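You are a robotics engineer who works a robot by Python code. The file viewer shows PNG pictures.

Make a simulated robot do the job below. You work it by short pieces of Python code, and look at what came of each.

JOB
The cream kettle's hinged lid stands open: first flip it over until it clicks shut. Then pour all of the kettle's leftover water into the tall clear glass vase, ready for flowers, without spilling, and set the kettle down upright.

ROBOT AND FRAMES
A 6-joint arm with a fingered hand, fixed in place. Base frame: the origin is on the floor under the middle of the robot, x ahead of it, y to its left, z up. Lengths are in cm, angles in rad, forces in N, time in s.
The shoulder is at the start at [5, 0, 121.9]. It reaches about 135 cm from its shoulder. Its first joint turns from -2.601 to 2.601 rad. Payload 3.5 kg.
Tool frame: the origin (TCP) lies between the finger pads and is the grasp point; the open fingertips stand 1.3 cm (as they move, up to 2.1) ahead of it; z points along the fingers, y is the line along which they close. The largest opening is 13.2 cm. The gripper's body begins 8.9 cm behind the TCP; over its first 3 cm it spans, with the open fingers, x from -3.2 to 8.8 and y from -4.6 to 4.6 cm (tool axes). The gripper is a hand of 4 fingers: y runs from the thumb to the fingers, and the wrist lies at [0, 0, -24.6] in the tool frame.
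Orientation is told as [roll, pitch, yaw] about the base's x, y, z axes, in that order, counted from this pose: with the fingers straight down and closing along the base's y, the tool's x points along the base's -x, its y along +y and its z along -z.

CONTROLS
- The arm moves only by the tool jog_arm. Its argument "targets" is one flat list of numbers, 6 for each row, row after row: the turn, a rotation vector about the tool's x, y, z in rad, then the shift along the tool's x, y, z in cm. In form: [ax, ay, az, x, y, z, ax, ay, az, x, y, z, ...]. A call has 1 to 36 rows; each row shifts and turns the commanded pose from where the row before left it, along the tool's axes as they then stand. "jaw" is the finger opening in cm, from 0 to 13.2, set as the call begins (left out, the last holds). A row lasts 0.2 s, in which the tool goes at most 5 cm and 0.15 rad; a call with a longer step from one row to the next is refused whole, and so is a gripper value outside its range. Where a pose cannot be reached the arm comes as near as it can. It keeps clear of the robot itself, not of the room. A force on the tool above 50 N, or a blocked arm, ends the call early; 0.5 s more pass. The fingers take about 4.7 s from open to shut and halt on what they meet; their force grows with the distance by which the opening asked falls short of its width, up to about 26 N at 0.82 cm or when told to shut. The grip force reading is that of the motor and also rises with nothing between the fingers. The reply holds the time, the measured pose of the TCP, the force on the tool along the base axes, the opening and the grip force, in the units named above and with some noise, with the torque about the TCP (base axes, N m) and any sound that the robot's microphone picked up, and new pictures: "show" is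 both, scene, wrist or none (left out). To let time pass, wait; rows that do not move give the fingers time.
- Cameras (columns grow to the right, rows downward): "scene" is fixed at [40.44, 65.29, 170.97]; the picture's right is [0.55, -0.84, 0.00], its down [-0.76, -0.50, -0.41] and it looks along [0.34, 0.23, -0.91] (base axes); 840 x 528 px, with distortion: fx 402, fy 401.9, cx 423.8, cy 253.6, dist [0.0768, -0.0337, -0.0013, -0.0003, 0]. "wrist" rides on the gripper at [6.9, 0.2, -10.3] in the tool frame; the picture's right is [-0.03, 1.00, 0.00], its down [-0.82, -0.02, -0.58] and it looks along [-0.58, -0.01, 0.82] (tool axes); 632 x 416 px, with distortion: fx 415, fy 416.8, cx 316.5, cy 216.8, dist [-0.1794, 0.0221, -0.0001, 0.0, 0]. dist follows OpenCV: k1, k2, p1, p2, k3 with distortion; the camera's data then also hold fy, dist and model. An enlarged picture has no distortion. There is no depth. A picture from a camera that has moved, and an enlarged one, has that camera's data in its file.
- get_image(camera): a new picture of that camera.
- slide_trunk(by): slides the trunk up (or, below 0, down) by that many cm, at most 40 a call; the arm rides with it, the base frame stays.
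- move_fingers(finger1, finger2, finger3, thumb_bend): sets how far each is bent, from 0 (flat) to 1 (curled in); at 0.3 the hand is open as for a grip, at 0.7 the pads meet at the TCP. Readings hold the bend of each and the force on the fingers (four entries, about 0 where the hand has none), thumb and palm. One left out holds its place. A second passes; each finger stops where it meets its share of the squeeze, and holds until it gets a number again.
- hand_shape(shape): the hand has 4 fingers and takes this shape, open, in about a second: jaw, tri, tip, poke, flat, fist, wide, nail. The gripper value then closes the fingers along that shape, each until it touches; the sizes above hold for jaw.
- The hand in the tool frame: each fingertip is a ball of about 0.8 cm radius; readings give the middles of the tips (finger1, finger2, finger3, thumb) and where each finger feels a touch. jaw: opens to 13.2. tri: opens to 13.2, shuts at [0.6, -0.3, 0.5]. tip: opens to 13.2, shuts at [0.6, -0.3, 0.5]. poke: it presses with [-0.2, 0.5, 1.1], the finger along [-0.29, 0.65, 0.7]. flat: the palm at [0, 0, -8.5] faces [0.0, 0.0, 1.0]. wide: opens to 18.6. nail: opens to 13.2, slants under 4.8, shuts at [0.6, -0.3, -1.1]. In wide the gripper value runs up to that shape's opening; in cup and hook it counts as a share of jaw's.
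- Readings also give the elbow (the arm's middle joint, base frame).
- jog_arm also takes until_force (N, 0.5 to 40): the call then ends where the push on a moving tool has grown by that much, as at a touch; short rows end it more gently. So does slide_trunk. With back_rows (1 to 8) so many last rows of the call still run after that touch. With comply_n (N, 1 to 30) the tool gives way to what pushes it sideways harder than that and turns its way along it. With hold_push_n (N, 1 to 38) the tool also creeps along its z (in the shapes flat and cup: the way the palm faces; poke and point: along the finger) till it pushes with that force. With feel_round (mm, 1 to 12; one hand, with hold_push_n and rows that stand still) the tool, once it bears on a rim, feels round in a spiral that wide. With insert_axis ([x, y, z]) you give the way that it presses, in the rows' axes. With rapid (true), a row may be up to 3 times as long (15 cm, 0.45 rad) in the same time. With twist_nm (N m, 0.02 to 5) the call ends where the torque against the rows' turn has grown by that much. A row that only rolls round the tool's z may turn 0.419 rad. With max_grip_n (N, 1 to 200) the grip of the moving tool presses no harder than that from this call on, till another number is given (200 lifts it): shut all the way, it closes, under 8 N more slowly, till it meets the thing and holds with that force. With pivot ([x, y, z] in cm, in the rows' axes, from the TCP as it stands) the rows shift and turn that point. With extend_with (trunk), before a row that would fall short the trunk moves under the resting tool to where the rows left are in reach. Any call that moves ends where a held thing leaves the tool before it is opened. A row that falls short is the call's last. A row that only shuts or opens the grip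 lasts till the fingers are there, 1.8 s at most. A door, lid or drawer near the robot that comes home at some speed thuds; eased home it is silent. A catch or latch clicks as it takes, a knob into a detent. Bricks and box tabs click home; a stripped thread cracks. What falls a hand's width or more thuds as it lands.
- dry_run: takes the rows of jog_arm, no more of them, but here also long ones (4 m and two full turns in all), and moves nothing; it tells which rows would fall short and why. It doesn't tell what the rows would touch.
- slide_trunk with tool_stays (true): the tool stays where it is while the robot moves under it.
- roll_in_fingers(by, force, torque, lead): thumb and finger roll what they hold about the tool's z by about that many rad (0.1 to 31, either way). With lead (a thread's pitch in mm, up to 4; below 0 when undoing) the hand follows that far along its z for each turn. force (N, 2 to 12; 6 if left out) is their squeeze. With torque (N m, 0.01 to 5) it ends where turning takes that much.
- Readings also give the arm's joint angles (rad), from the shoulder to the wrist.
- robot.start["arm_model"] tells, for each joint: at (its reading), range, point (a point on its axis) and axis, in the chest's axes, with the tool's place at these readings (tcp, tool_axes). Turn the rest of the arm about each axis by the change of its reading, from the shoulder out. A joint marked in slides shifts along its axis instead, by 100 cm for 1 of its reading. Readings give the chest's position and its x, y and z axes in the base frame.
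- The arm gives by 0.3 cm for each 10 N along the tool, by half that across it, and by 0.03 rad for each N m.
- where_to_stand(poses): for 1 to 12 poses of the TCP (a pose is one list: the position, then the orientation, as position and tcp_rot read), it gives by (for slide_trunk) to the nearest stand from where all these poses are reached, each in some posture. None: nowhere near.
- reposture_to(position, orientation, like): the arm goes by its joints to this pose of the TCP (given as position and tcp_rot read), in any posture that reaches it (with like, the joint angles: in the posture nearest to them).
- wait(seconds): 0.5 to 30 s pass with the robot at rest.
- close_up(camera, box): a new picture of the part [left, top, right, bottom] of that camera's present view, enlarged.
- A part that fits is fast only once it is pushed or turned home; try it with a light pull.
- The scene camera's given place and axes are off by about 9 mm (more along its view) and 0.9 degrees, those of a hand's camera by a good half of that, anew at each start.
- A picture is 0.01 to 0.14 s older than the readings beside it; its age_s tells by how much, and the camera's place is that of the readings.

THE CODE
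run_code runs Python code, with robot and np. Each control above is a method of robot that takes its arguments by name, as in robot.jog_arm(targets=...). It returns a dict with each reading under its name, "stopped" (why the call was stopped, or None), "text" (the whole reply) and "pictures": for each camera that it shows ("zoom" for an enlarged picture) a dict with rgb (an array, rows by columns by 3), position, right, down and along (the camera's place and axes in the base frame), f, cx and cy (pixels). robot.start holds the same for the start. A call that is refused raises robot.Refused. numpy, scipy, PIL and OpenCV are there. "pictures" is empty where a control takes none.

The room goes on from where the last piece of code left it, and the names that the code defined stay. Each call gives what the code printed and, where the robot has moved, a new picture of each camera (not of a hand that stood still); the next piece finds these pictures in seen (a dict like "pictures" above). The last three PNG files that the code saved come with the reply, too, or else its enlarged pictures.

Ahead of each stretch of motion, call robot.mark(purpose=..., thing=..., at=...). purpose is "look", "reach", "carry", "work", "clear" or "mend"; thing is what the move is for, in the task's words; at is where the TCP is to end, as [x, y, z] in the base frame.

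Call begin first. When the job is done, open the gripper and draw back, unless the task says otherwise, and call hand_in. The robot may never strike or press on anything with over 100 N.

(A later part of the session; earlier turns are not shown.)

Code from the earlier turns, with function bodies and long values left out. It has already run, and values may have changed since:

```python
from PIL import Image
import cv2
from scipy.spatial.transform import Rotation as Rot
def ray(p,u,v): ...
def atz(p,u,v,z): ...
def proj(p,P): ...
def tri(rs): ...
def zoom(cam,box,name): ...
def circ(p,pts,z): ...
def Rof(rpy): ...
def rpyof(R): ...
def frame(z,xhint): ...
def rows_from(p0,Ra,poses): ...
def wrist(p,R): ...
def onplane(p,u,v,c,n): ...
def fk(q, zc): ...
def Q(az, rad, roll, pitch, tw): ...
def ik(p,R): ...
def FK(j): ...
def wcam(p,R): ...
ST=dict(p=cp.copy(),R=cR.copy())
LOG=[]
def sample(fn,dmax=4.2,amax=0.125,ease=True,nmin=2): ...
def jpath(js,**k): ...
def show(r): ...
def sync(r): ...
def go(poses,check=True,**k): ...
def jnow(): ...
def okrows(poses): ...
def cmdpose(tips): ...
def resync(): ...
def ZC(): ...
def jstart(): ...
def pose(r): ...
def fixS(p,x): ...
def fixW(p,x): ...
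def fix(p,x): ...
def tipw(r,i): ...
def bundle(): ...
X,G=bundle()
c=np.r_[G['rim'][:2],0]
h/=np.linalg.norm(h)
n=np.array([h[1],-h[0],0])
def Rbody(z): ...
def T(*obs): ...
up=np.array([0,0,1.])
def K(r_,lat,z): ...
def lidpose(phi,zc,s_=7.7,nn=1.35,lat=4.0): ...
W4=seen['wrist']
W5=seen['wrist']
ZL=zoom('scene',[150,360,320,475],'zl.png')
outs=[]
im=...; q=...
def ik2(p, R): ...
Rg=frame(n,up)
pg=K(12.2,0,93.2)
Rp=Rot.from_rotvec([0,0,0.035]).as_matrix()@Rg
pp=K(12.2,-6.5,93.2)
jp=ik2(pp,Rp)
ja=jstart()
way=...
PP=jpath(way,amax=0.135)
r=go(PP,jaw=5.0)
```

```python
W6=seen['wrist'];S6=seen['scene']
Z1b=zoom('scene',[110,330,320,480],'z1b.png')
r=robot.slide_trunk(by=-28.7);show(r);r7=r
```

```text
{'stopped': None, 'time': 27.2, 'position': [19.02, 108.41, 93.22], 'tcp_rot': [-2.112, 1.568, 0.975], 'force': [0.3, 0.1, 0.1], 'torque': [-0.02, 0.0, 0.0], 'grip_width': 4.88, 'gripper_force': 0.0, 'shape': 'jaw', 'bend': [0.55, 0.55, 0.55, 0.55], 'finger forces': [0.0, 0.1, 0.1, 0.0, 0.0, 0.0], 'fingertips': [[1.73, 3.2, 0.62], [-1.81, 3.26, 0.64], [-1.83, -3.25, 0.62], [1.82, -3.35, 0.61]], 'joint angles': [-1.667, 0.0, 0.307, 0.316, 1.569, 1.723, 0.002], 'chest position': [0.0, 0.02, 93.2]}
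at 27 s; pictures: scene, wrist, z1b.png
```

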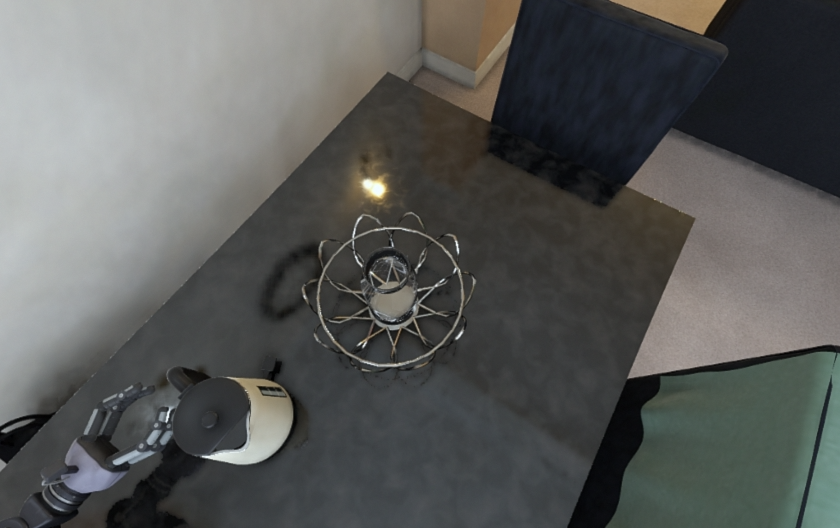

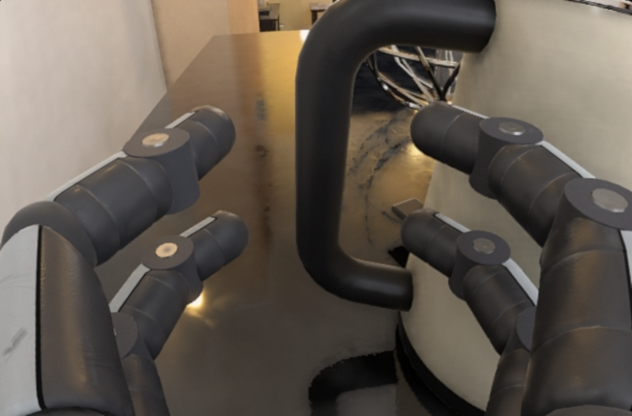

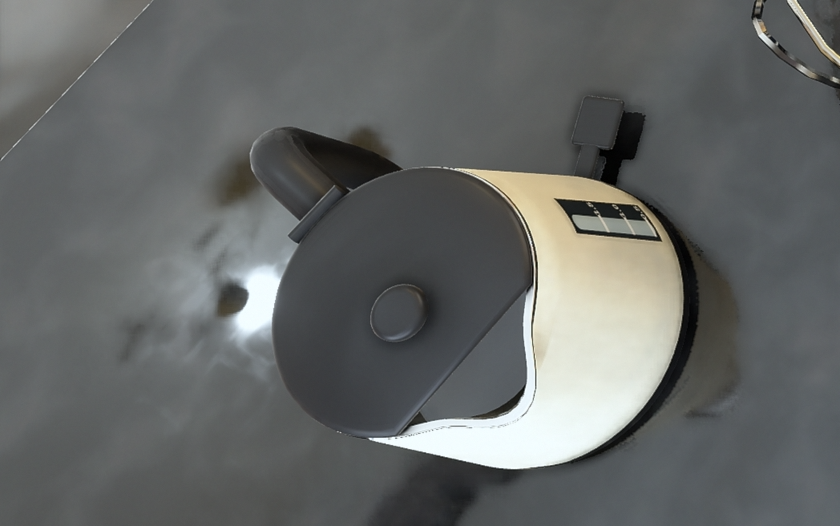

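```python
W7=seen['wrist'];S7=seen['scene'];q=fix(W7,X)
for nm,qs in dict(outer=[(335,5),(305,40),(296,80),(295,130),(296,190),(297,250),(315,285),(350,301),(405,311)],inner=[(480,52),(440,47),(395,44),(368,55),(354,78),(350,120),(344,180),(338,240),(350,258),(405,268)],body=[(465,55),(450,110),(427,195),(410,260)]).items():
    print(nm,[(round((P-c)@h,2).item(),round(P[2],2).item()) for P in [onplane(q,*u,c,n) for u in qs]])
q=fix(Z1b,X)
for u in [(262,180),(299,219),(338,185),(312,153)]:
    P=atz(q,*u,97.6);print(u,(P-c)@h,(P-c)@n)
for u in [(292,240),(343,188)]:
    P=atz(q,*u,99.4);print(u,(P-c)@h,(P-c)@n)
ZS7=zoom('scene',[70,360,240,480],'z7.png');im=ZS7['rgb'].copy()
for i in range(4):
    u=proj(fix(ZS7,X),tipw(r7,i))[0];cv2.circle(im,(int(u[0]),int(u[1])),3,(255,0,0),-1)
Image.fromarray(im).save('z7.png')
```

```text
outer [(11.91, 97.63), (13.1, 96.32), (13.53, 94.7), (13.69, 92.48), (13.82, 89.4), (13.97, 85.69), (13.09, 83.13), (11.08, 81.84), (7.77, 80.99)]
inner [(6.1, 95.93), (7.76, 96.06), (9.56, 96.14), (10.62, 95.7), (11.16, 94.76), (11.3, 92.92), (11.53, 89.95), (11.81, 86.38), (11.16, 85.16), (8.14, 84.45)]
body [(6.71, 95.78), (7.03, 93.42), (7.54, 89.14), (7.93, 85.03)]
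(262, 180) 10.483483093097497 -1.2309723477062304
(299, 219) 7.567417506962785 -1.2766064226622487
(338, 185) 7.3554552318993895 0.9259359707220021
(312, 153) 9.59543638536425 1.1164951485256132
(292, 240) 6.170026001056529 -1.6267231503534718
(343, 188) 6.172034441240156 1.389527364837349
at 27 s; pictures: z7.png
```

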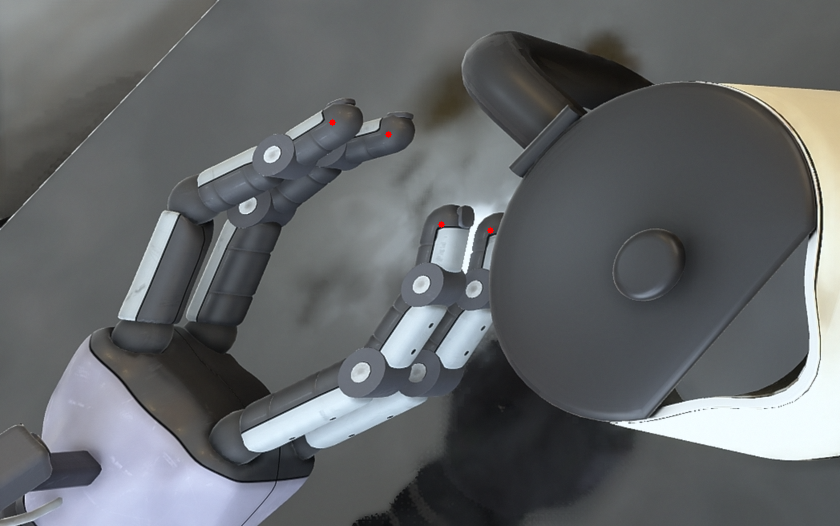

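```python
ja=jstart();print(ja)
pg=K(12.42,0.0,93.05);sz=(ZC()-pg[2])/24.64
Rg=frame(n*np.sqrt(1-sz*sz)-sz*up,up-0.05*h);jg=ik2(pg,Rg);print(jg)
PP=jpath([ja,jg],dmax=1.3)
r=go(PP)
if r and not r['stopped'] and np.linalg.norm(r['force'])<4:
    Wa=robot.get_image(camera='wrist')['pictures']['wrist'];Image.fromarray(Wa['rgb']).save('wa.png')
    r=robot.jog_arm(targets=[0]*12,jaw=0);show(r);r8=r
```

```text
[ 95.49 110.26  -1.57  -1.72   3.14  93.35]
[ 92.07 110.33   1.58   1.7    0.05  93.35]
Traceback (most recent call last):
  File "code29", line 5, in <module>
    r=go(PP)
  File "code8", line 24, in go
    t=robot.dry_run(targets=rows)['text']
      ~~~~~~~~~~~~~^^^^^^^^^^^^^^
Refused: targets must be a list of 6 to 216 entries
at 27 s; pictures: scene, wrist
```

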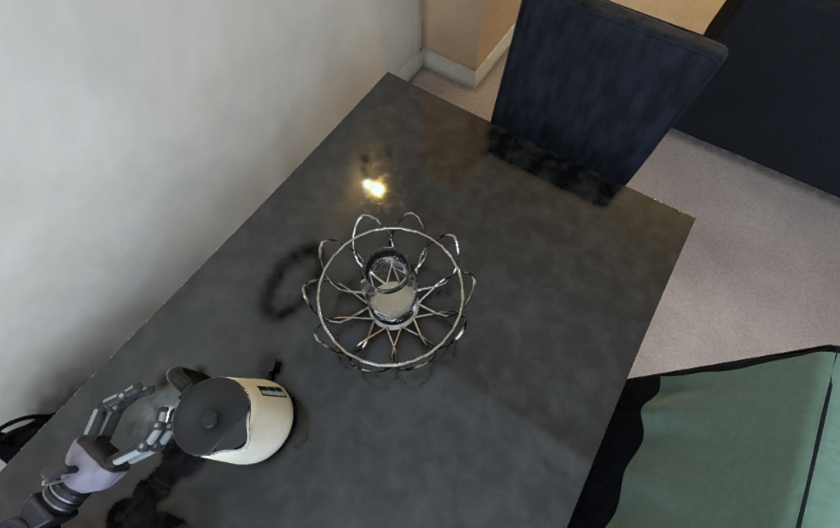

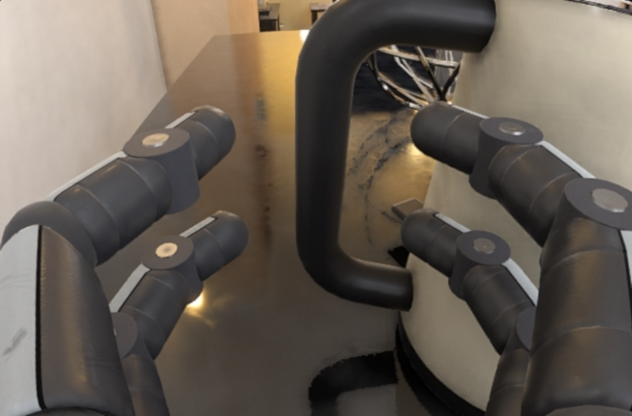

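```python
def jnow(): return ik2(ST['p'],ST['R'])
ja=jstart();print(ja,jnow())
PP=jpath([ja,jg],dmax=1.3);assert len(PP)<10
r=go(PP)
if r and not r['stopped'] and np.linalg.norm(r['force'])<4 and np.linalg.norm(np.array(r['position'])-pg)<.4:
    Wa=robot.get_image(camera='wrist')['pictures']['wrist'];Image.fromarray(Wa['rgb']).save('wa.png')
    r=robot.jog_arm(targets=[0]*12,jaw=0);show(r);r8=r
```

```text
[ 95.49 110.26   1.57   1.72  -0.    93.35] [ 95.49 110.26   1.57   1.72  -0.    93.2 ]
{'stopped': None, 'time': 29.6, 'position': [25.72, 107.96, 92.99], 'tcp_rot': [-1.317, 1.523, 1.737], 'force': [0.2, -1.1, -0.9], 'torque': [0.0, 0.01, -0.01], 'grip_width': 4.88, 'gripper_force': 0.1, 'shape': 'jaw', 'bend': [0.55, 0.55, 0.55, 0.55], 'finger forces': [0.0, 0.0, 0.0, 0.0, 0.0, 0.1], 'fingertips': [[1.73, 3.2, 0.62], [-1.81, 3.26, 0.64], [-1.83, -3.25, 0.62], [1.82, -3.35, 0.61]], 'joint angles': [-1.606, 0.0, 0.307, 0.316, 1.583, 1.695, 0.047], "joints allow a turn about the tool's z of": [2.967, -2.967], 'chest position': [0.0, 0.01, 93.23]}
rows 8 err [ 0.17 -0.03 -0.06] [-0.21  0.01  0.28]
{'stopped': 'stopped in row 2: the held thing left the tool; the commanded pose is now the measured one', 'time': 31.9, 'position': [25.61, 108.05, 93.01], 'tcp_rot': [-1.31, 1.523, 1.744], 'force': [-0.2, 0.3, -0.7], 'mean force': [0.42, -0.04, 0.22], 'torque': [0.0, 0.01, 0.04], 'grip_width': 0.28, 'gripper_force': 5.8, 'shape': 'jaw', 'bend': [0.71, 0.7, 0.7, 0.68], 'finger forces': [0.1, 0.0, 0.0, 0.0, 0.0, 0.1], 'fingertips': [[1.76, 0.75, 0.54], [-1.8, 0.73, 0.53], [-1.76, -0.83, 0.46], [1.77, -1.01, 0.56]], 'joint angles': [-1.607, 0.0, 0.307, 0.316, 1.583, 1.695, 0.047], "joints allow a turn about the tool's z of": [2.967, -2.967], 'chest position': [0.0, 0.01, 93.22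], 'stopped in row 2': 'the held thing left the tool; the commanded pose is now the measured one'}
at 32 s; pictures: scene, wrist, wa.png
```

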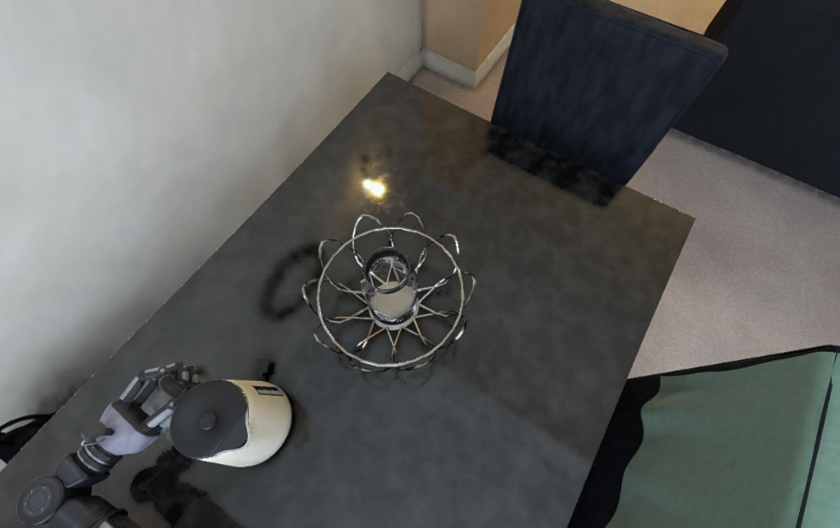

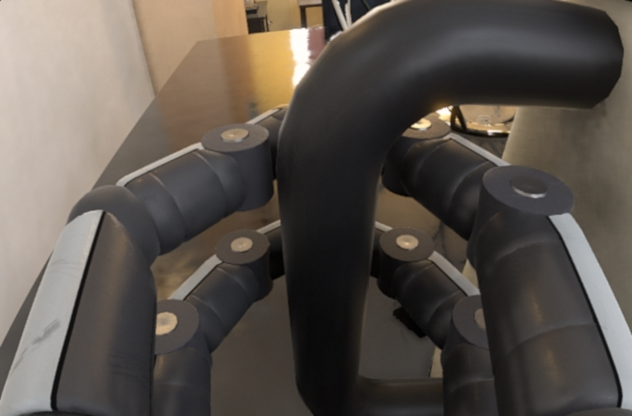

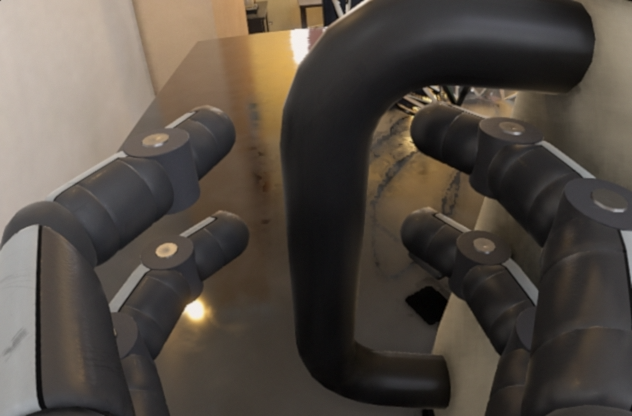

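```python
W8=seen['wrist'];S8=seen['scene']
TC=fixW(wcam(np.zeros(3),np.eye(3)),X)
def atx(u,v,x):
    o,d=ray(TC,u,v);return o+d*(x-o[0])/d[0]
print('open13',[atx(*u) for u in[(604,139,2.4),(42,149,2.4),(560,254,-1.2),(90,260,-1.2)]])
print('open5',[atx(*u) for u in[(512,128,2.4),(610,198,2.4),(155,139,2.4),(483,245,-1.2),(166,250,-1.2)]])
print('shut',[atx(*u) for u in[(419,124,2.4),(529,188,2.4),(234,135,2.4),(406,242,-1.2),(241,244,-1.2),(164,323,-1.2),(486,318,-1.2)]])
Z8=zoom('scene',[110,330,320,480],'z8.png')
q=fix(Z8,X)
Z8b=zoom('scene',[120,350,260,438],'z8b.png')
```

```text
open13 [array([ 2.4 ,  7.43, -1.06]), array([ 2.4 , -7.57, -1.11]), array([-1.2 ,  7.05, -1.45]), array([-1.2 , -7.18, -1.46])]
open5 [array([ 2.4 ,  4.92, -0.55]), array([ 2.4 ,  5.79, -3.9 ]), array([ 2.4 , -4.3 , -0.92]), array([-1.2 ,  4.73, -0.93]), array([-1.2 , -4.83, -0.97])]
shut [array([ 2.4 ,  2.45, -0.36]), array([ 2.4 ,  4.09, -3.53]), array([ 2.4 , -2.24, -0.87]), array([-1.2 ,  2.4 , -0.71]), array([-1.2 , -2.55, -0.71]), array([-1.2 , -4.04, -3.8 ]), array([-1.2 ,  3.94, -3.74])]
at 32 s; pictures: z8.png, z8b.png
```

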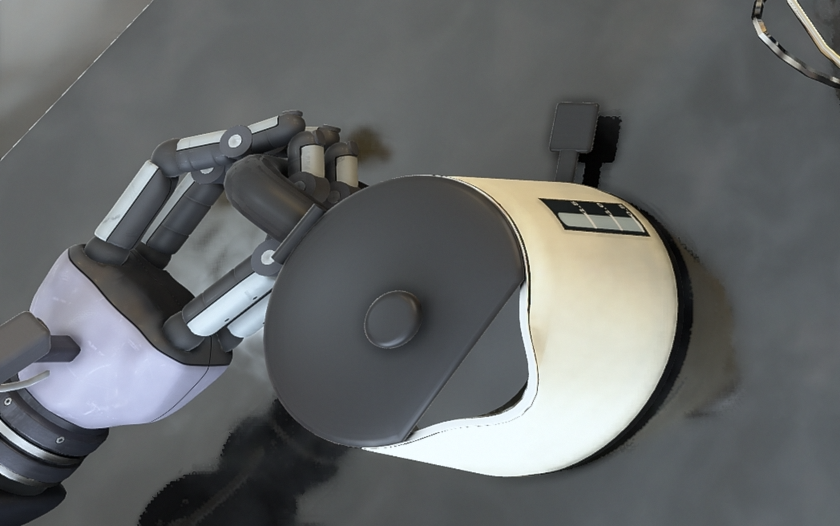

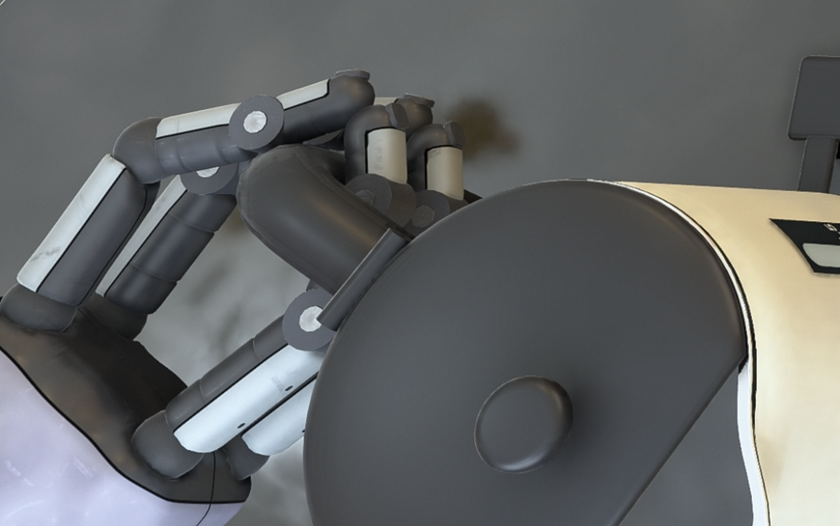

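```python
def rigid2(A,B):
    a=A.mean(0);b=B.mean(0);H=(A-a).T@(B-b);ang=np.arctan2(H[0,1]-H[1,0],H[0,0]+H[1,1]);R=np.array([[np.cos(ang),-np.sin(ang)],[np.sin(ang),np.cos(ang)]]);return ang,R,b-R@a
prs=[((399,435),(404,440),99.4),((532,285),(526,281),99.4),((398,313),(391,319),101.8),((555,198),(541,198),94.05),((577,232),(561,229),94.05),((638,205),(629,202),83.2),((661,241),(650,236),83.2),((290,237),(276,254),99.4),((337,185),(316,203),99.4)]
A=np.array([atz(fix(Z1b,X),*a,z)[:2] for a,b,z in prs]);B=np.array([atz(fix(Z8,X),*b,z)[:2] for a,b,z in prs])
ang,R2_,t2=rigid2(A,B);print(np.degrees(ang),np.linalg.norm(A@R2_.T+t2-B,axis=1))
c0,h0,n0=c.copy(),h.copy(),n.copy()
c=np.r_[R2_@c0[:2]+t2,0];h=np.r_[R2_@h0[:2],0];n=np.array([h[1],-h[0],0]);print(c0,c,h)
for a,b in (((583,97),(556,102)),((624,101),(599,103))): print(atz(fix(Z1b,X),*a,81.9),atz(fix(Z8,X),*b,81.9))
im=Z8['rgb'].copy();q=fix(Z8,X);aa=np.linspace(0,2*np.pi,90)
for z in (81.3,99.05):
    for u in proj(q,np.c_[c[0]+Rbody(z)*np.cos(aa),c[1]+Rbody(z)*np.sin(aa),aa*0+z]): cv2.circle(im,(int(u[0]),int(u[1])),1,(255,0,0),-1)
for P in (K(-8.15,0,99.2),K(11,0,97.5),K(8,0,97.5)):
    u=proj(q,P)[0];cv2.circle(im,(int(u[0]),int(u[1])),3,(0,255,0),-1)
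Image.fromarray(im).save('z8.png')
p8,R8=pose(r8);print('bar in tool',R8.T@(K(12.45,-.12,93)-p8))
```

```text
5.012305093414439 [0.05 0.04 0.05 0.04 0.24 0.28 0.04 0.09 0.15]
[24.41 95.62  0.  ] [23.99 95.69  0.  ] [0. 1. 0.]
[ 35.06 102.12  81.9 ] [ 33.93 103.3   81.9 ]
[36.24 99.85 81.9 ] [ 35.32 101.05  81.9 ]
bar in tool [-0.03  0.06 -1.68]
at 32 s; pictures: z8.png
```

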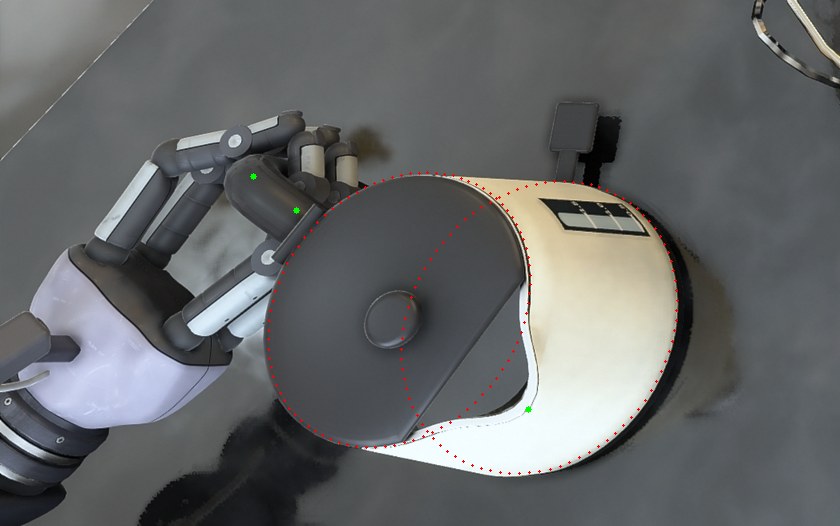

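```python
def Rside(yaw,tilt=0.,dip=0.):
    # tool z level, heading yaw (deg from +x); tilt = pour angle (deg); dip = tool z below level (deg)
    return Rot.from_euler('z',yaw,degrees=True).as_matrix()@Rot.from_euler('y',dip,degrees=True).as_matrix()@frame([1,0,0],up)@Rot.from_euler('z',tilt,degrees=True).as_matrix()
def J(x,y,yaw,tilt=0.): return ik2(np.array([x,y,ZC()]),Rside(yaw,tilt))
ja=jstart();yawk=np.degrees(np.arctan2(n[1],n[0]));print(ja,yawk)
jb=J(20.5,108.4,-3.6,2);jb[2]=ja[2]
way=[ja,jb,J(15.5,105,-1.5),J(14,c[1]-0.0,yawk)];print(np.array(way))
PP=[(ST['p'],ST['R'])]+jpath(way,dmax=2.4);print(len(PP),[p for p,R in PP]);assert len(PP)<16
robot.mark(purpose='mend',thing="the cream kettle",at=[round(float(v),1) for v in PP[-1][0]])
r=go(PP,jaw=3.9)
if r and not r['stopped'] and np.linalg.norm(np.array(r['position'])-PP[-1][0])<.5:
    robot.mark(purpose='reach',thing="the cream kettle",at=[24.3,95.7,91.6])
    r=robot.hand_shape(shape='wide');show(r)
    r=robot.slide_trunk(by=-1.7);show(r);r9=r
```

```text
[ 92.07 110.28   1.58   1.7    0.05  93.37] -0.27512383536083446
[[ 92.07 110.28   1.58   1.7    0.05  93.37]
 [ 94.73 110.32   1.58   1.72   0.03  93.37]
 [ 97.62 106.59   1.57   1.73  -0.    93.37]
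 [ 99.27  97.07   1.57   1.74  -0.    93.37]]
12 [array([ 25.55, 108.04,  92.84]), array([ 24.77, 108.11,  93.07]), array([ 23.22, 108.22,  93.07]), array([ 20.89, 108.37,  93.07]), array([ 18.63, 107.97,  93.14]), array([ 16.75, 106.61,  93.29]), array([ 15.37, 104.75,  93.37]), array([ 14.47, 102.6 ,  93.37]), array([ 13.94, 100.33,  93.37]), array([13.78, 98.01, 93.37]), array([13.89, 96.46, 93.37]), array([13.99, 95.69, 93.37])]
would fall short: row 6, 7, 8, 9, 10, 11 (row 6: the arm would meet the robot's body; short by 2.1 cm and 0.017 rad; no clear posture reaches the last pose from here; with extend_with the robot looks for a place from which the rows are in reach)
fingertips at the last pose, as now bent (base frame): [[14.5, 95.0, 95.2], [14.5, 95.0, 91.6], [14.5, 96.5, 91.6], [14.5, 96.8, 95.2]]
at 32 s; pictures: scene, wrist
```

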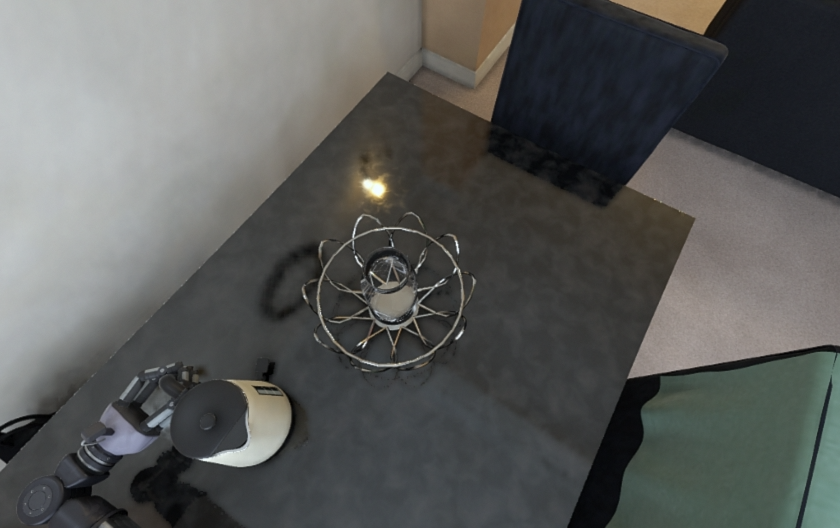

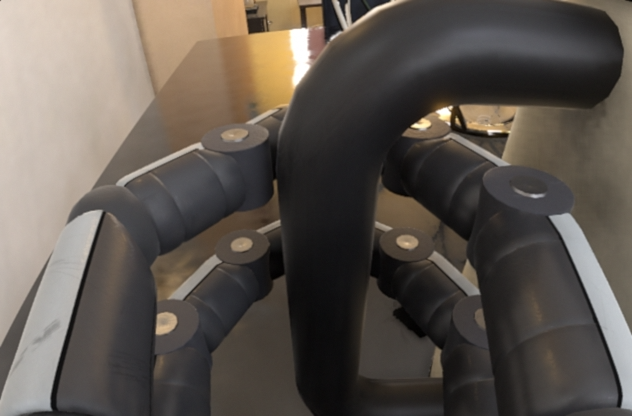

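```python
for rad in (110,103,96):
    for az in (95,95.5,96,96.5,97):
        PP=jpath([ja,[az,rad,1.57,1.7,0,ZC()]]);print(rad,az,okrows(PP))
print(FK([95.5,100,1.1,1.68,0,ZC()]))
```

```text
110 95 True
110 95.5 True
110 96 True
110 96.5 False
110 97 False
103 95 True
103 95.5 True
103 96 True
103 96.5 False
103 97 False
96 95 True
96 95.5 True
96 96 False
96 96.5 False
96 97 False
(array([ 17.39,  98.96, 104.48]), array([[-0.45, -0.  ,  0.89],
       [-0.04, -1.  , -0.02],
       [ 0.89, -0.05,  0.45]]))
at 32 s; pictures: scene, wrist
```

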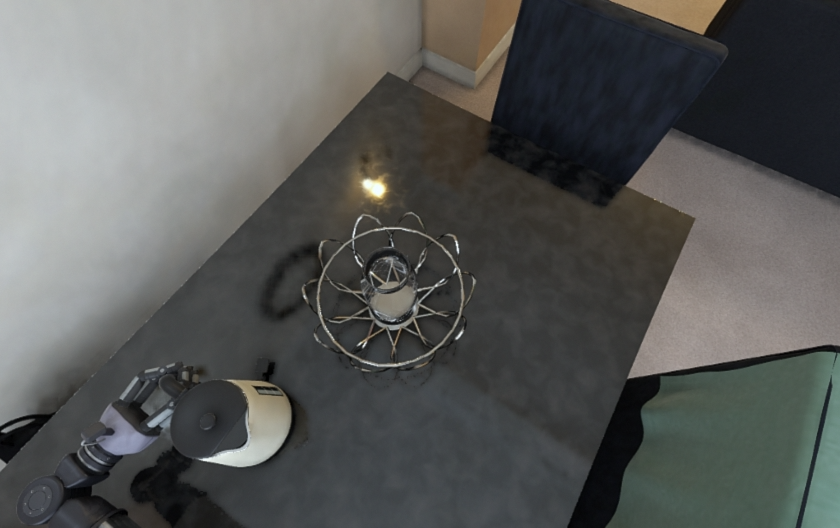

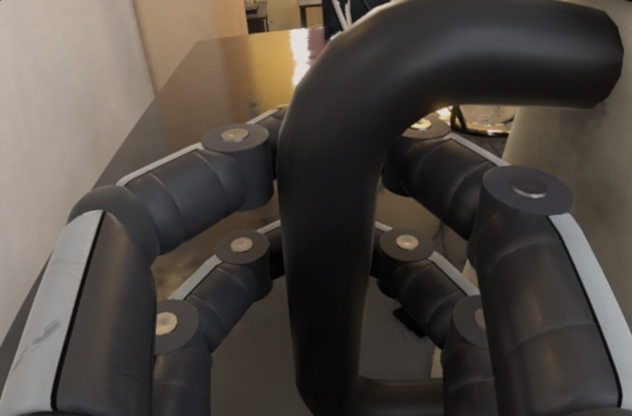

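```python
FW=[0,4.9,13.2,18.6];FJ=np.array([[[3.35,-8.9],[4.05,-3.8],[2.45,-.8],[.8,.5]],[[3.35,-8.9],[5.6,-4.3],[4.8,-1],[3.25,.62]],[[3.35,-8.9],[6.2,-4.9],[7.3,-1.6],[7.4,.5]],[[3.35,-8.9],[7.3,-5.6],[9.2,-3.2],[10.1,-1.3]]])
def fpts(w):
    Jn=np.array([[np.interp(w,FW,FJ[:,i,k]) for k in(0,1)] for i in range(4)])
    L=np.vstack([np.linspace(a,b,6) for a,b in zip(Jn,Jn[1:])])
    return np.vstack([np.c_[np.full(len(L),x),sg*L[:,0],L[:,1]] for x in(1.8,-1.8) for sg in(1,-1)])
HC=np.array([(6.3,97.3),(10.15,97.6),(12.2,95.5),(12.5,91.6),(12.8,86.2),(10.9,83.9),(7.7,83.2)])
def clear(p,R,w):
    P=p+fpts(w)@R.T;rr=np.linalg.norm(P[:,:2]-c[:2],axis=1)
    a=rr-Rbody(P[:,2]);b=P[:,2]-100;db=np.where((a>0)&(b>0),np.hypot(a,b),np.maximum(a,b))
    H=np.array([K(r_,-.1,z) for u,v in zip(HC,HC[1:]) for r_,z in np.linspace(u,v,12)])
    dh=np.linalg.norm(P[:,None]-H[None],axis=2).min()-1.15
    return round(db.min()-.9,2).item(),round(dh-.85,2).item()
way=[ja,jb,[95.4,109.8,1.38,1.70,0.01,ZC()],[95.4,104,1.12,1.68,0.0,ZC()],[95.4,96.1,1.08,1.655,-0.045,ZC()]]
PP=[(ST['p'],ST['R'])]+jpath(way,dmax=2.8)
for p,R in PP: print(p,clear(p,R,3.9))
print(R,[clear(p,R,w) for w in(5,9,13,18.6)]);assert len(PP)<17
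robot.mark(purpose='mend',thing="the cream kettle",at=[round(float(v),1) for v in PP[-1][0]])
r=go(PP,jaw=3.9)
if r and not r['stopped'] and np.linalg.norm(np.array(r['position'])-PP[-1][0])<.5:
    robot.mark(purpose='reach',thing="the cream kettle",at=[24.3,95.7,91.6])
    r=robot.hand_shape(shape='wide');show(r)
    r=robot.slide_trunk(by=-1.6);show(r);r9=r
```

```text
[ 25.55 108.04  92.84] (0.27, 0.99)
[ 24.67 108.1   93.07] (0.53, 0.67)
[ 22.91 108.22  93.07] (0.99, 0.42)
[ 20.31 108.43  93.15] (2.15, 1.83)
[ 19.39 108.53  95.59] (2.81, 2.25)
[ 18.82 108.39  98.16] (3.12, 2.38)
[ 18.35 107.31 100.5 ] (2.65, 2.74)
[ 17.84 105.6  102.43] (1.72, 4.01)
[ 17.44 103.44 103.87] (1.37, 5.23)
[ 17.4  100.88 104.49] (1.46, 5.78)
[ 17.5   98.27 104.83] (1.85, 6.11)
[ 17.62  96.52 104.93] (2.23, 6.42)
[ 17.7   95.65 104.94] (2.39, 6.59)
[[-0.47 -0.    0.88]
 [ 0.   -1.   -0.  ]
 [ 0.88  0.    0.47]] [(2.48, 6.45), (2.88, 6.05), (3.65, 5.92), (5.66, 6.31)]
{'stopped': None, 'time': 35.5, 'position': [17.87, 95.77, 104.92], 'tcp_rot': [-3.132, 1.078, 0.01], 'force': [0.1, 0.0, 0.1], 'torque': [0.0, -0.05, 0.03], 'grip_width': 3.81, 'gripper_force': 0.0, 'shape': 'jaw', 'bend': [0.58, 0.58, 0.59, 0.59], 'finger forces': [0.1, 0.0, 0.1, 0.1, 0.0, 0.0], 'fingertips': [[1.8, 2.71, 0.52], [-1.78, 2.72, 0.56], [-1.75, -2.69, 0.47], [1.8, -2.66, 0.44]], 'joint angles': [-1.663, 0.0, 0.236, 0.244, 1.077, 1.651, -0.038], "joints allow a turn about the tool's z of": [2.967, -2.967], 'chest position': [0.0, -0.0, 93.23]}
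rows 13 err [ 0.17  0.12 -0.02] [ 0.26 -0.22  0.15]
{'stopped': None, 'time': 36.4, 'position': [17.86, 95.82, 104.9], 'tcp_rot': [-3.13, 1.078, 0.012], 'force': [0.3, -0.1, 0.1], 'torque': [-0.02, -0.02, 0.01], 'grip_width': 17.2, 'gripper_force': 0.1, 'shape': 'wide', 'bend': [0.03, 0.04, 0.05, 0.0], 'finger forces': [0.0, 0.1, 0.1, 0.0, 0.0, 0.0], 'fingertips': [[1.77, 10.15, -1.21], [-1.8, 10.06, -1.16], [-1.78, -9.95, -1.16], [1.79, -9.88, -1.06]], 'joint angles': [-1.663, 0.0, 0.236, 0.244, 1.077, 1.651, -0.038], 'chest position': [0.0, 0.01, 93.23]}
{'stopped': None, 'time': 37.3, 'position': [17.76, 95.74, 103.28], 'tcp_rot': [-3.13, 1.078, 0.012], 'force': [-0.4, 0.4, 0.5], 'torque': [-0.02, 0.0, 0.0], 'grip_width': 18.62, 'gripper_force': 0.0, 'shape': 'wide', 'bend': [0.02, 0.01, 0.02, 0.0], 'finger forces': [0.1, 0.1, 0.0, 0.1, 0.1, 0.0], 'fingertips': [[1.86, 10.21, -1.15], [-1.74, 10.24, -1.28], [-1.79, -10.18, -1.3], [1.83, -10.1, -1.37]], 'joint angles': [-1.663, 0.0, 0.236, 0.244, 1.077, 1.651, -0.038], 'chest position': [0.03, 0.14, 91.66]}
at 37 s; pictures: scene, wrist
```

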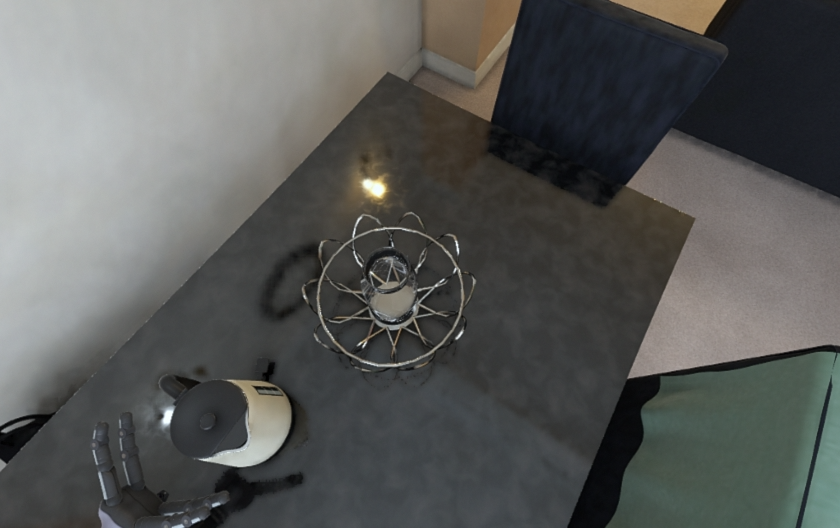

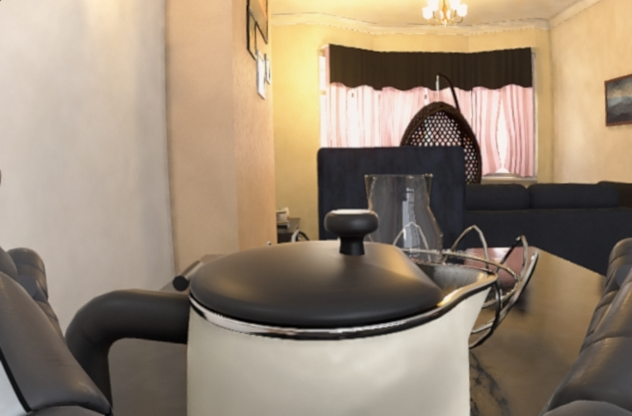

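```python
W9=seen['wrist'];S9=seen['scene']
ZV=zoom('wrist',[320,160,560,318],'zv.png')
Z9=zoom('scene',[110,330,320,480],'z9.png')
q=fix(W9,X)
for u in [(497,277),(469,335),(470,410),(188,320),(187,410),(351,210),(351,250)]:
    P=onplane(q,*u,c,n);print(u,round((P-c)@h,2),round(P[2],2))
for u in [(469,345),(470,410),(188,330),(187,410)]:
    o,d=ray(q,*u);t=((c-o)[:2]@d[:2])/(d[:2]@d[:2]);P=o+t*d;print('sil',u,np.linalg.norm((P-c)[:2]).round(2),P[2].round(2),Rbody(P[2]).round(2))
im=cv2.resize(W9['rgb'],None,fx=1.5,fy=1.5)
for cc in (G['vase'],np.r_[c[:2],99.05,5.98],G['ring']):
    for u in proj(q,np.c_[cc[0]+cc[3]*np.cos(aa),cc[1]+cc[3]*np.sin(aa),aa*0+cc[2]]): cv2.circle(im,(int(u[0]*1.5),int(u[1]*1.5)),1,(255,0,0),-1)
Image.fromarray(im).save('w9.png')
```

```text
(497, 277) -7.97 98.81
(469, 335) -6.75 95.97
(470, 410) -7.13 91.81
(188, 320) 6.74 96.93
(187, 410) 7.32 91.97
(351, 210) -1.1 102.08
(351, 250) -1.08 100.26
sil (469, 345) 6.38 96.47 6.25
sil (470, 410) 6.66 93.4 6.58
sil (188, 330) 6.35 97.35 6.16
sil (187, 410) 6.79 93.64 6.55
at 37 s; pictures: zv.png, z9.png, w9.png
```

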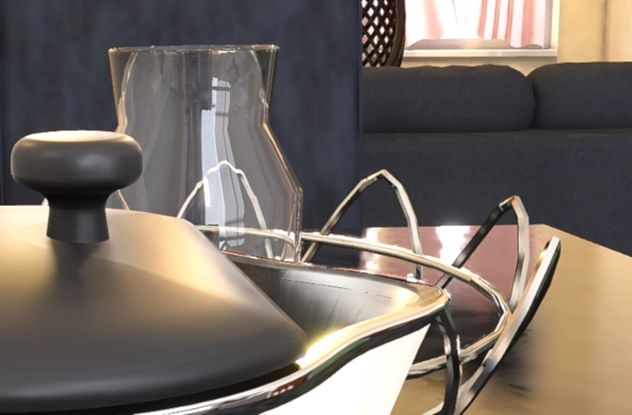

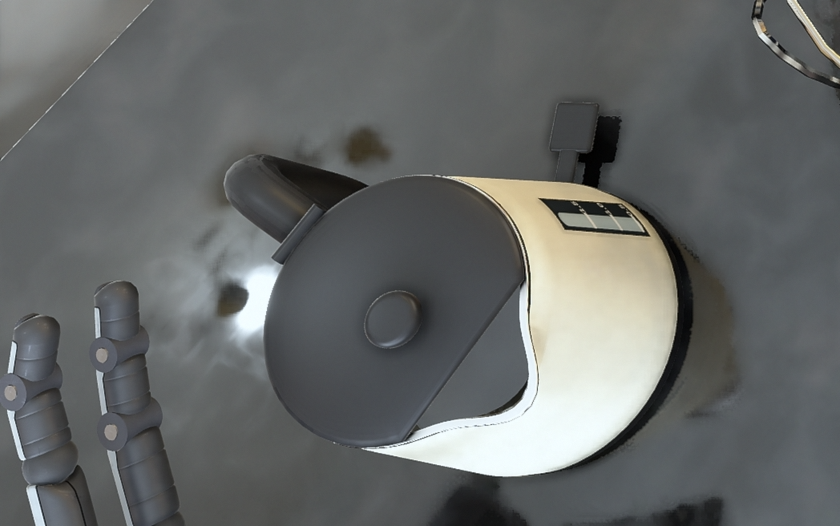

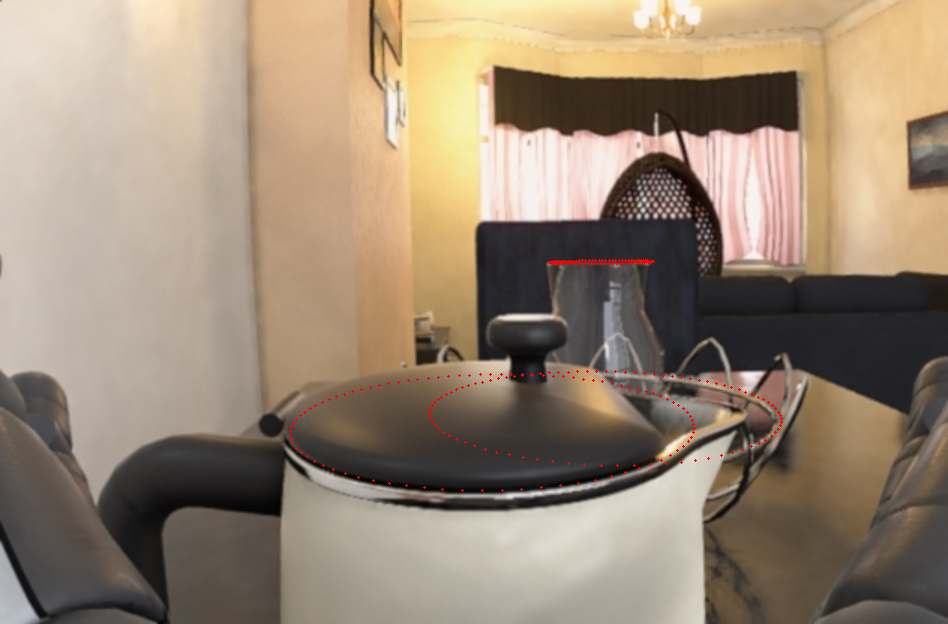

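```python
ja=jstart()
jg=J(c[0]+0.25,c[1]+0.05,yawk)
way=[ja,[95.3,96.1,1.40,1.665,-0.015,ZC()],J(21.6,c[1]+0.05,yawk),jg];print(np.array(way))
PP=jpath(way,dmax=1.7)
for p,R in PP: print(p,clear(p,R,16.9))
assert len(PP)<16
robot.mark(purpose='reach',thing="the cream kettle",at=[round(float(v),1) for v in PP[-1][0]])
r=go(PP,jaw=16.9);r10=r
```

```text
[[95.28 96.12  1.08  1.65 -0.04 91.81]
 [95.3  96.1   1.4   1.67 -0.01 91.81]
 [94.79 96.19  1.57  1.66 -0.   91.81]
 [93.22 96.01  1.57  1.63  0.   91.81]]
[ 18.13  95.67 102.94] (4.06, 4.61)
[ 18.6   95.63 101.93] (3.73, 3.8)
[ 19.22  95.6  100.39] (3.4, 2.84)
[19.74 95.59 98.82] (3.05, 2.39)
[20.16 95.6  97.21] (2.77, 2.63)
[20.48 95.62 95.58] (2.55, 2.44)
[20.81 95.67 93.95] (2.35, 2.39)
[21.21 95.72 92.34] (2.08, 2.6)
[22.57 95.75 91.81] (1.58, 1.66)
[23.68 95.75 91.81] (1.02, 1.18)
[24.23 95.74 91.81] (0.67, 1.06)
{'stopped': None, 'time': 39.6, 'position': [22.5, 95.81, 91.88], 'tcp_rot': [3.016, 1.564, -0.131], 'force': [0.1, 0.0, 0.7], 'torque': [-0.01, 0.0, -0.01], 'grip_width': 16.92, 'gripper_force': 0.0, 'shape': 'wide', 'bend': [0.13, 0.14, 0.14, 0.01], 'finger forces': [0.0, 0.0, 0.0, 0.1, 0.0, 0.1], 'fingertips': [[1.81, 9.17, -0.7], [-1.87, 9.17, -0.74], [-1.9, -9.08, -0.8], [1.77, -9.16, -0.74]], 'joint angles': [-1.646, 0.0, 0.237, 0.244, 1.566, 1.649, -0.002], 'out of reach, approached as far as the arm can': "row 10 (row 10: the arm can't take that pose from this posture; short by 1.1 cm and 0.0 rad)", "joints allow a turn about the tool's z of": [2.967, -2.967], 'chest position': [0.03, 0.14, 91.66]}
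rows 11 err [-1.73  0.07  0.07] [-0.05 -0.38 -0.04]
at 40 s; pictures: scene, wrist
```

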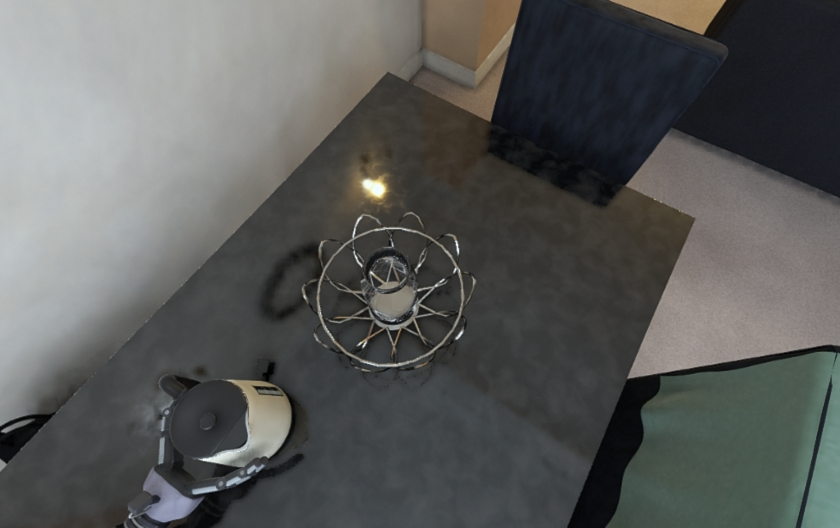

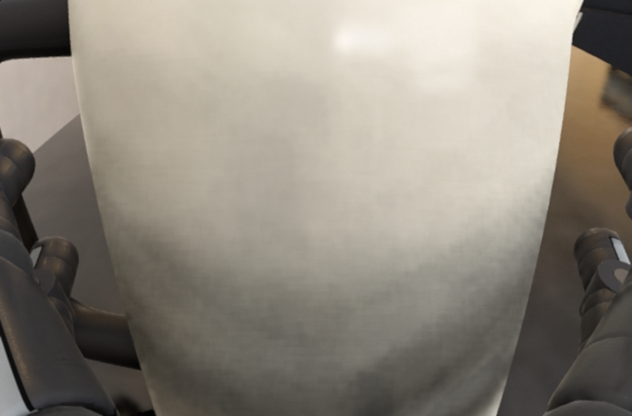

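```python
resync();print(jnow(),ZC())
def band(daz=-1.0):
    j=jnow();z0=LOG[-1]['chest position'][2];good=[]
    for dz in np.arange(-0.4,0.71,0.05):
        a=j.copy();a[5]=z0+dz;b=a.copy();b[0]+=daz
        if okrows([FK(a+(b-a)*t) for t in(.4,.7,1)]): good.append(dz)
    print('band',np.round(good,2));return float(np.mean(good))
OFF=band()
ZS10=zoom('scene',[110,370,320,502],'z10.png')
```

```text
[94.17 96.18  1.56  1.65 -0.   91.5 ] 91.81
band [-0.4  -0.35 -0.3  -0.25 -0.2  -0.15 -0.1  -0.05 -0.    0.05  0.1   0.15  0.2   0.25]
at 40 s; pictures: scene, wrist, z10.png
```

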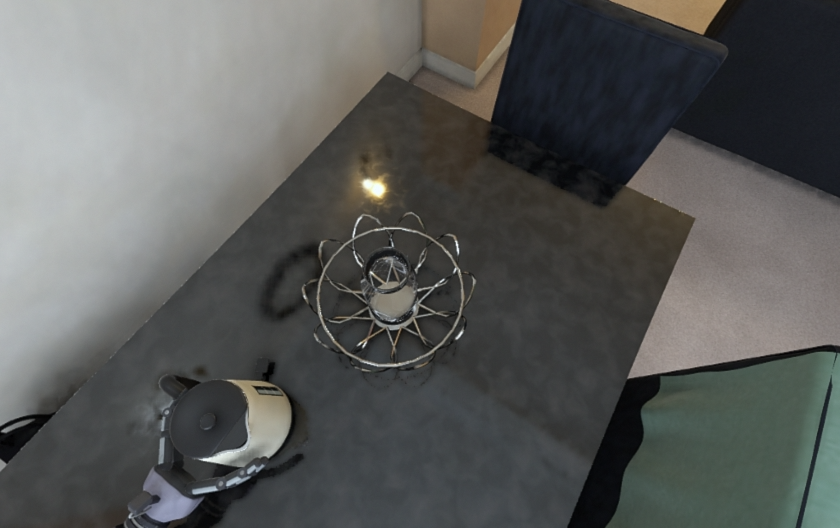

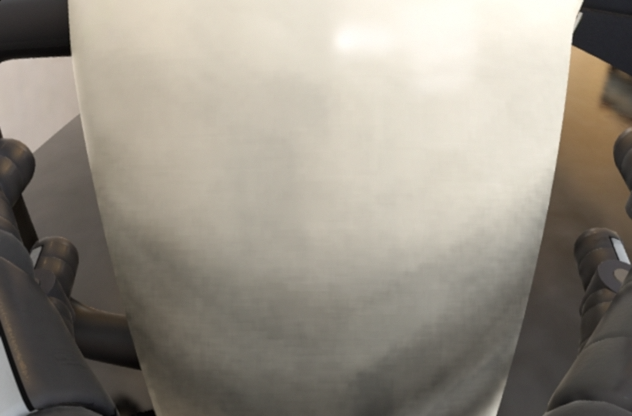

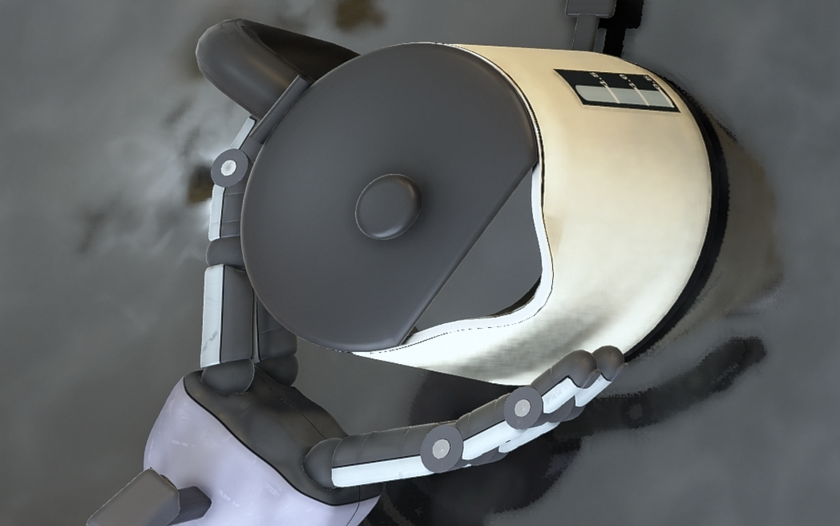

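```python
p10,R10=pose(r10);q=fix(ZS10,X)
for nm,u,x in (('dip',(523,409),2.4),('pip',(441,449),2.4),('base',(322,462),1.8),('tdip',(229,167),2.4),('tpip',(227,255),1.8),('tbase',(228,375),1.8),('tip',(578,367),1.8),('knob',(388,207),101.9-p10[2])):
    print(nm,R10.T@(atz(q,*u,p10[2]+x)-p10))
print('axis',R10.T@(c-p10))
W10=seen['wrist'];q=fix(W10,X)
for u in [(565,80),(545,220),(512,350),(75,80),(103,220),(133,350)]:
    o,d=ray(q,*u);t=((c-o)[:2]@d[:2])/(d[:2]@d[:2]);P=o+t*d;print('sil',u,np.linalg.norm((P-c)[:2]).round(2),P[2].round(2),Rbody(P[2]).round(2))
```

```text
dip [ 2.41  8.71 -2.77]
pip [ 2.43  6.89 -5.7 ]
base [ 1.86  2.92 -8.91]
tdip [ 2.43 -8.75 -2.85]
tpip [ 1.84 -6.39 -5.56]
tbase [ 1.86 -2.8  -8.79]
tip [ 1.8   9.38 -0.48]
knob [10.01  1.48  1.53]
axis [-91.89   0.04   0.87]
sil (565, 80) 6.17 95.86 6.32
sil (545, 220) 6.62 92.39 6.68
sil (512, 350) 7.08 87.79 7.17
sil (75, 80) 6.57 96.16 6.28
sil (103, 220) 6.93 92.75 6.64
sil (133, 350) 7.56 88.58 7.08
at 40 s; pictures: none, as the robot has not moved
```

```python
def ZC(): return LOG[-1]['chest position'][2]+OFF
OFF=-0.1
ja=jstart();jg=J(c[0]+0.1,95.78,yawk);jg[2]=1.566
PP=jpath([ja,jg],dmax=1.5);print(len(PP))
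robot.mark(purpose='reach',thing="the cream kettle",at=[round(float(v),1) for v in PP[-1][0]])
r=go(PP)
if r and not r['stopped'] and np.linalg.norm(np.array(r['position'])[:2]-PP[-1][0][:2])<.3:
    r=robot.jog_arm(targets=[0]*24,jaw=0);show(r);r11=r
```

```text
3
{'stopped': None, 'time': 40.5, 'position': [24.14, 95.89, 91.81], 'tcp_rot': [3.024, 1.565, -0.121], 'force': [0.3, 0.2, -0.3], 'torque': [0.02, -0.03, -0.02], 'grip_width': 16.92, 'gripper_force': 0.1, 'shape': 'wide', 'bend': [0.13, 0.14, 0.14, 0.01], 'finger forces': [0.1, 0.1, 0.0, 0.0, 0.0, 0.0], 'fingertips': [[1.81, 9.17, -0.7], [-1.87, 9.17, -0.74], [-1.9, -9.08, -0.8], [1.77, -9.16, -0.74]], 'joint angles': [-1.63, 0.0, 0.236, 0.244, 1.564, 1.634, -0.002], "joints allow a turn about the tool's z of": [2.967, -2.967], 'chest position': [0.03, 0.14, 91.66]}
rows 3 err [0.06 0.11 0.13] [-0.06 -0.05  0.07]
{'stopped': None, 'time': 43.1, 'position': [23.92, 95.83, 91.71], 'tcp_rot': [3.108, 1.564, -0.04], 'force': [-1.6, -0.9, -0.5], 'mean force': [-0.77, 0.02, 0.37], 'torque': [0.0, -0.03, 0.02], 'grip_width': 12.75, 'gripper_force': 25.5, 'shape': 'wide', 'bend': [0.34, 0.31, 0.3, 0.31], 'finger forces': [26.2, 29.8, 28.9, 0.0, 26.3, 0.0], 'fingertips': [[1.86, 6.83, 0.67], [-1.77, 7.23, 0.52], [-1.78, -7.5, 0.26], [1.83, -7.06, 0.56]], 'touch': [[1.75, 6.33, 0.33], [-1.88, 6.11, -2.7], [-1.88, -6.92, -0.25], [1.86, -6.53, -0.28]], 'joint angles': [-1.63, 0.0, 0.236, 0.244, 1.564, 1.634, 0.0], "joints allow a turn about the tool's z of": [2.967, -2.967], 'chest position': [0.02, 0.14, 91.66]}
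at 43 s; pictures: scene, wrist
```

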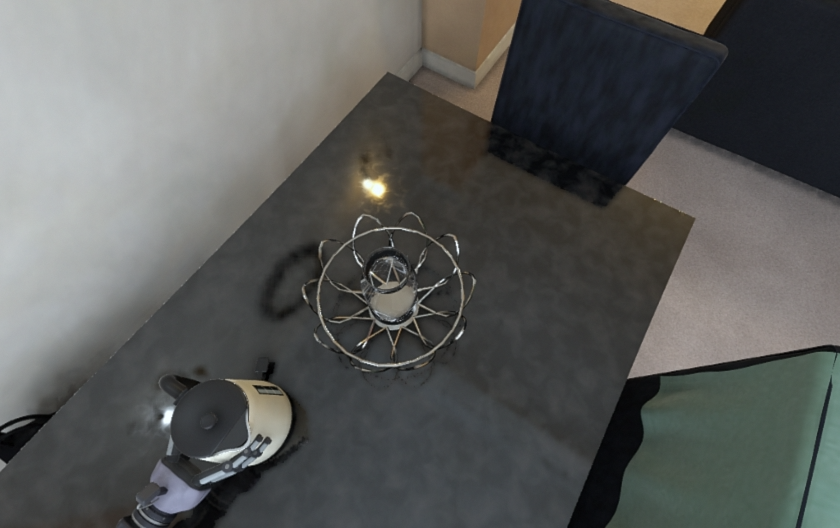

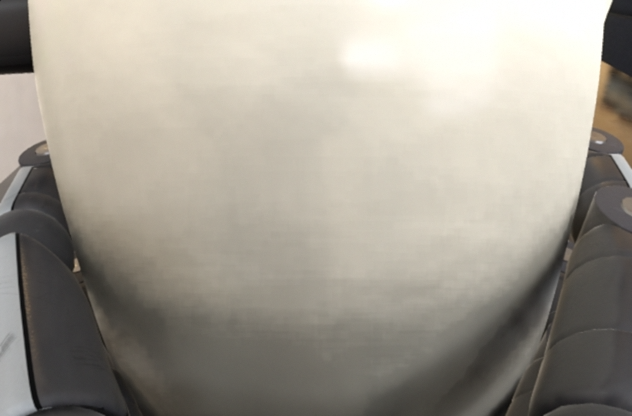

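```python
W11=seen['wrist'];Z11=zoom('scene',[110,330,320,480],'z11.png')
robot.mark(purpose='carry',thing="the cream kettle",at=[24,95.8,113.7])
r=robot.slide_trunk(by=3.0);show(r);r12=r
Z12=zoom('scene',[110,330,320,480],'z12.png')
```

```text
{'stopped': None, 'time': 44.1, 'position': [23.97, 96.0, 94.78], 'tcp_rot': [2.556, 1.564, -0.588], 'force': [0.4, -0.2, -11.9], 'torque': [-0.26, -0.02, 0.0], 'grip_width': 12.75, 'gripper_force': 26.2, 'shape': 'wide', 'bend': [0.34, 0.31, 0.3, 0.31], 'finger forces': [25.6, 29.8, 28.5, 0.0, 26.3, 0.0], 'fingertips': [[1.86, 6.83, 0.67], [-1.77, 7.23, 0.52], [-1.78, -7.5, 0.26], [1.83, -7.06, 0.56]], 'touch': [[1.75, 6.4, 0.33], [-1.92, 6.1, -2.75], [-1.83, -6.88, -0.27], [1.8, -6.62, -0.24]], 'joint angles': [-1.63, 0.0, 0.236, 0.244, 1.564, 1.634, -0.003], 'chest position': [-0.05, 0.22, 94.72]}
at 44 s; pictures: scene, wrist, z11.png, z12.png
```

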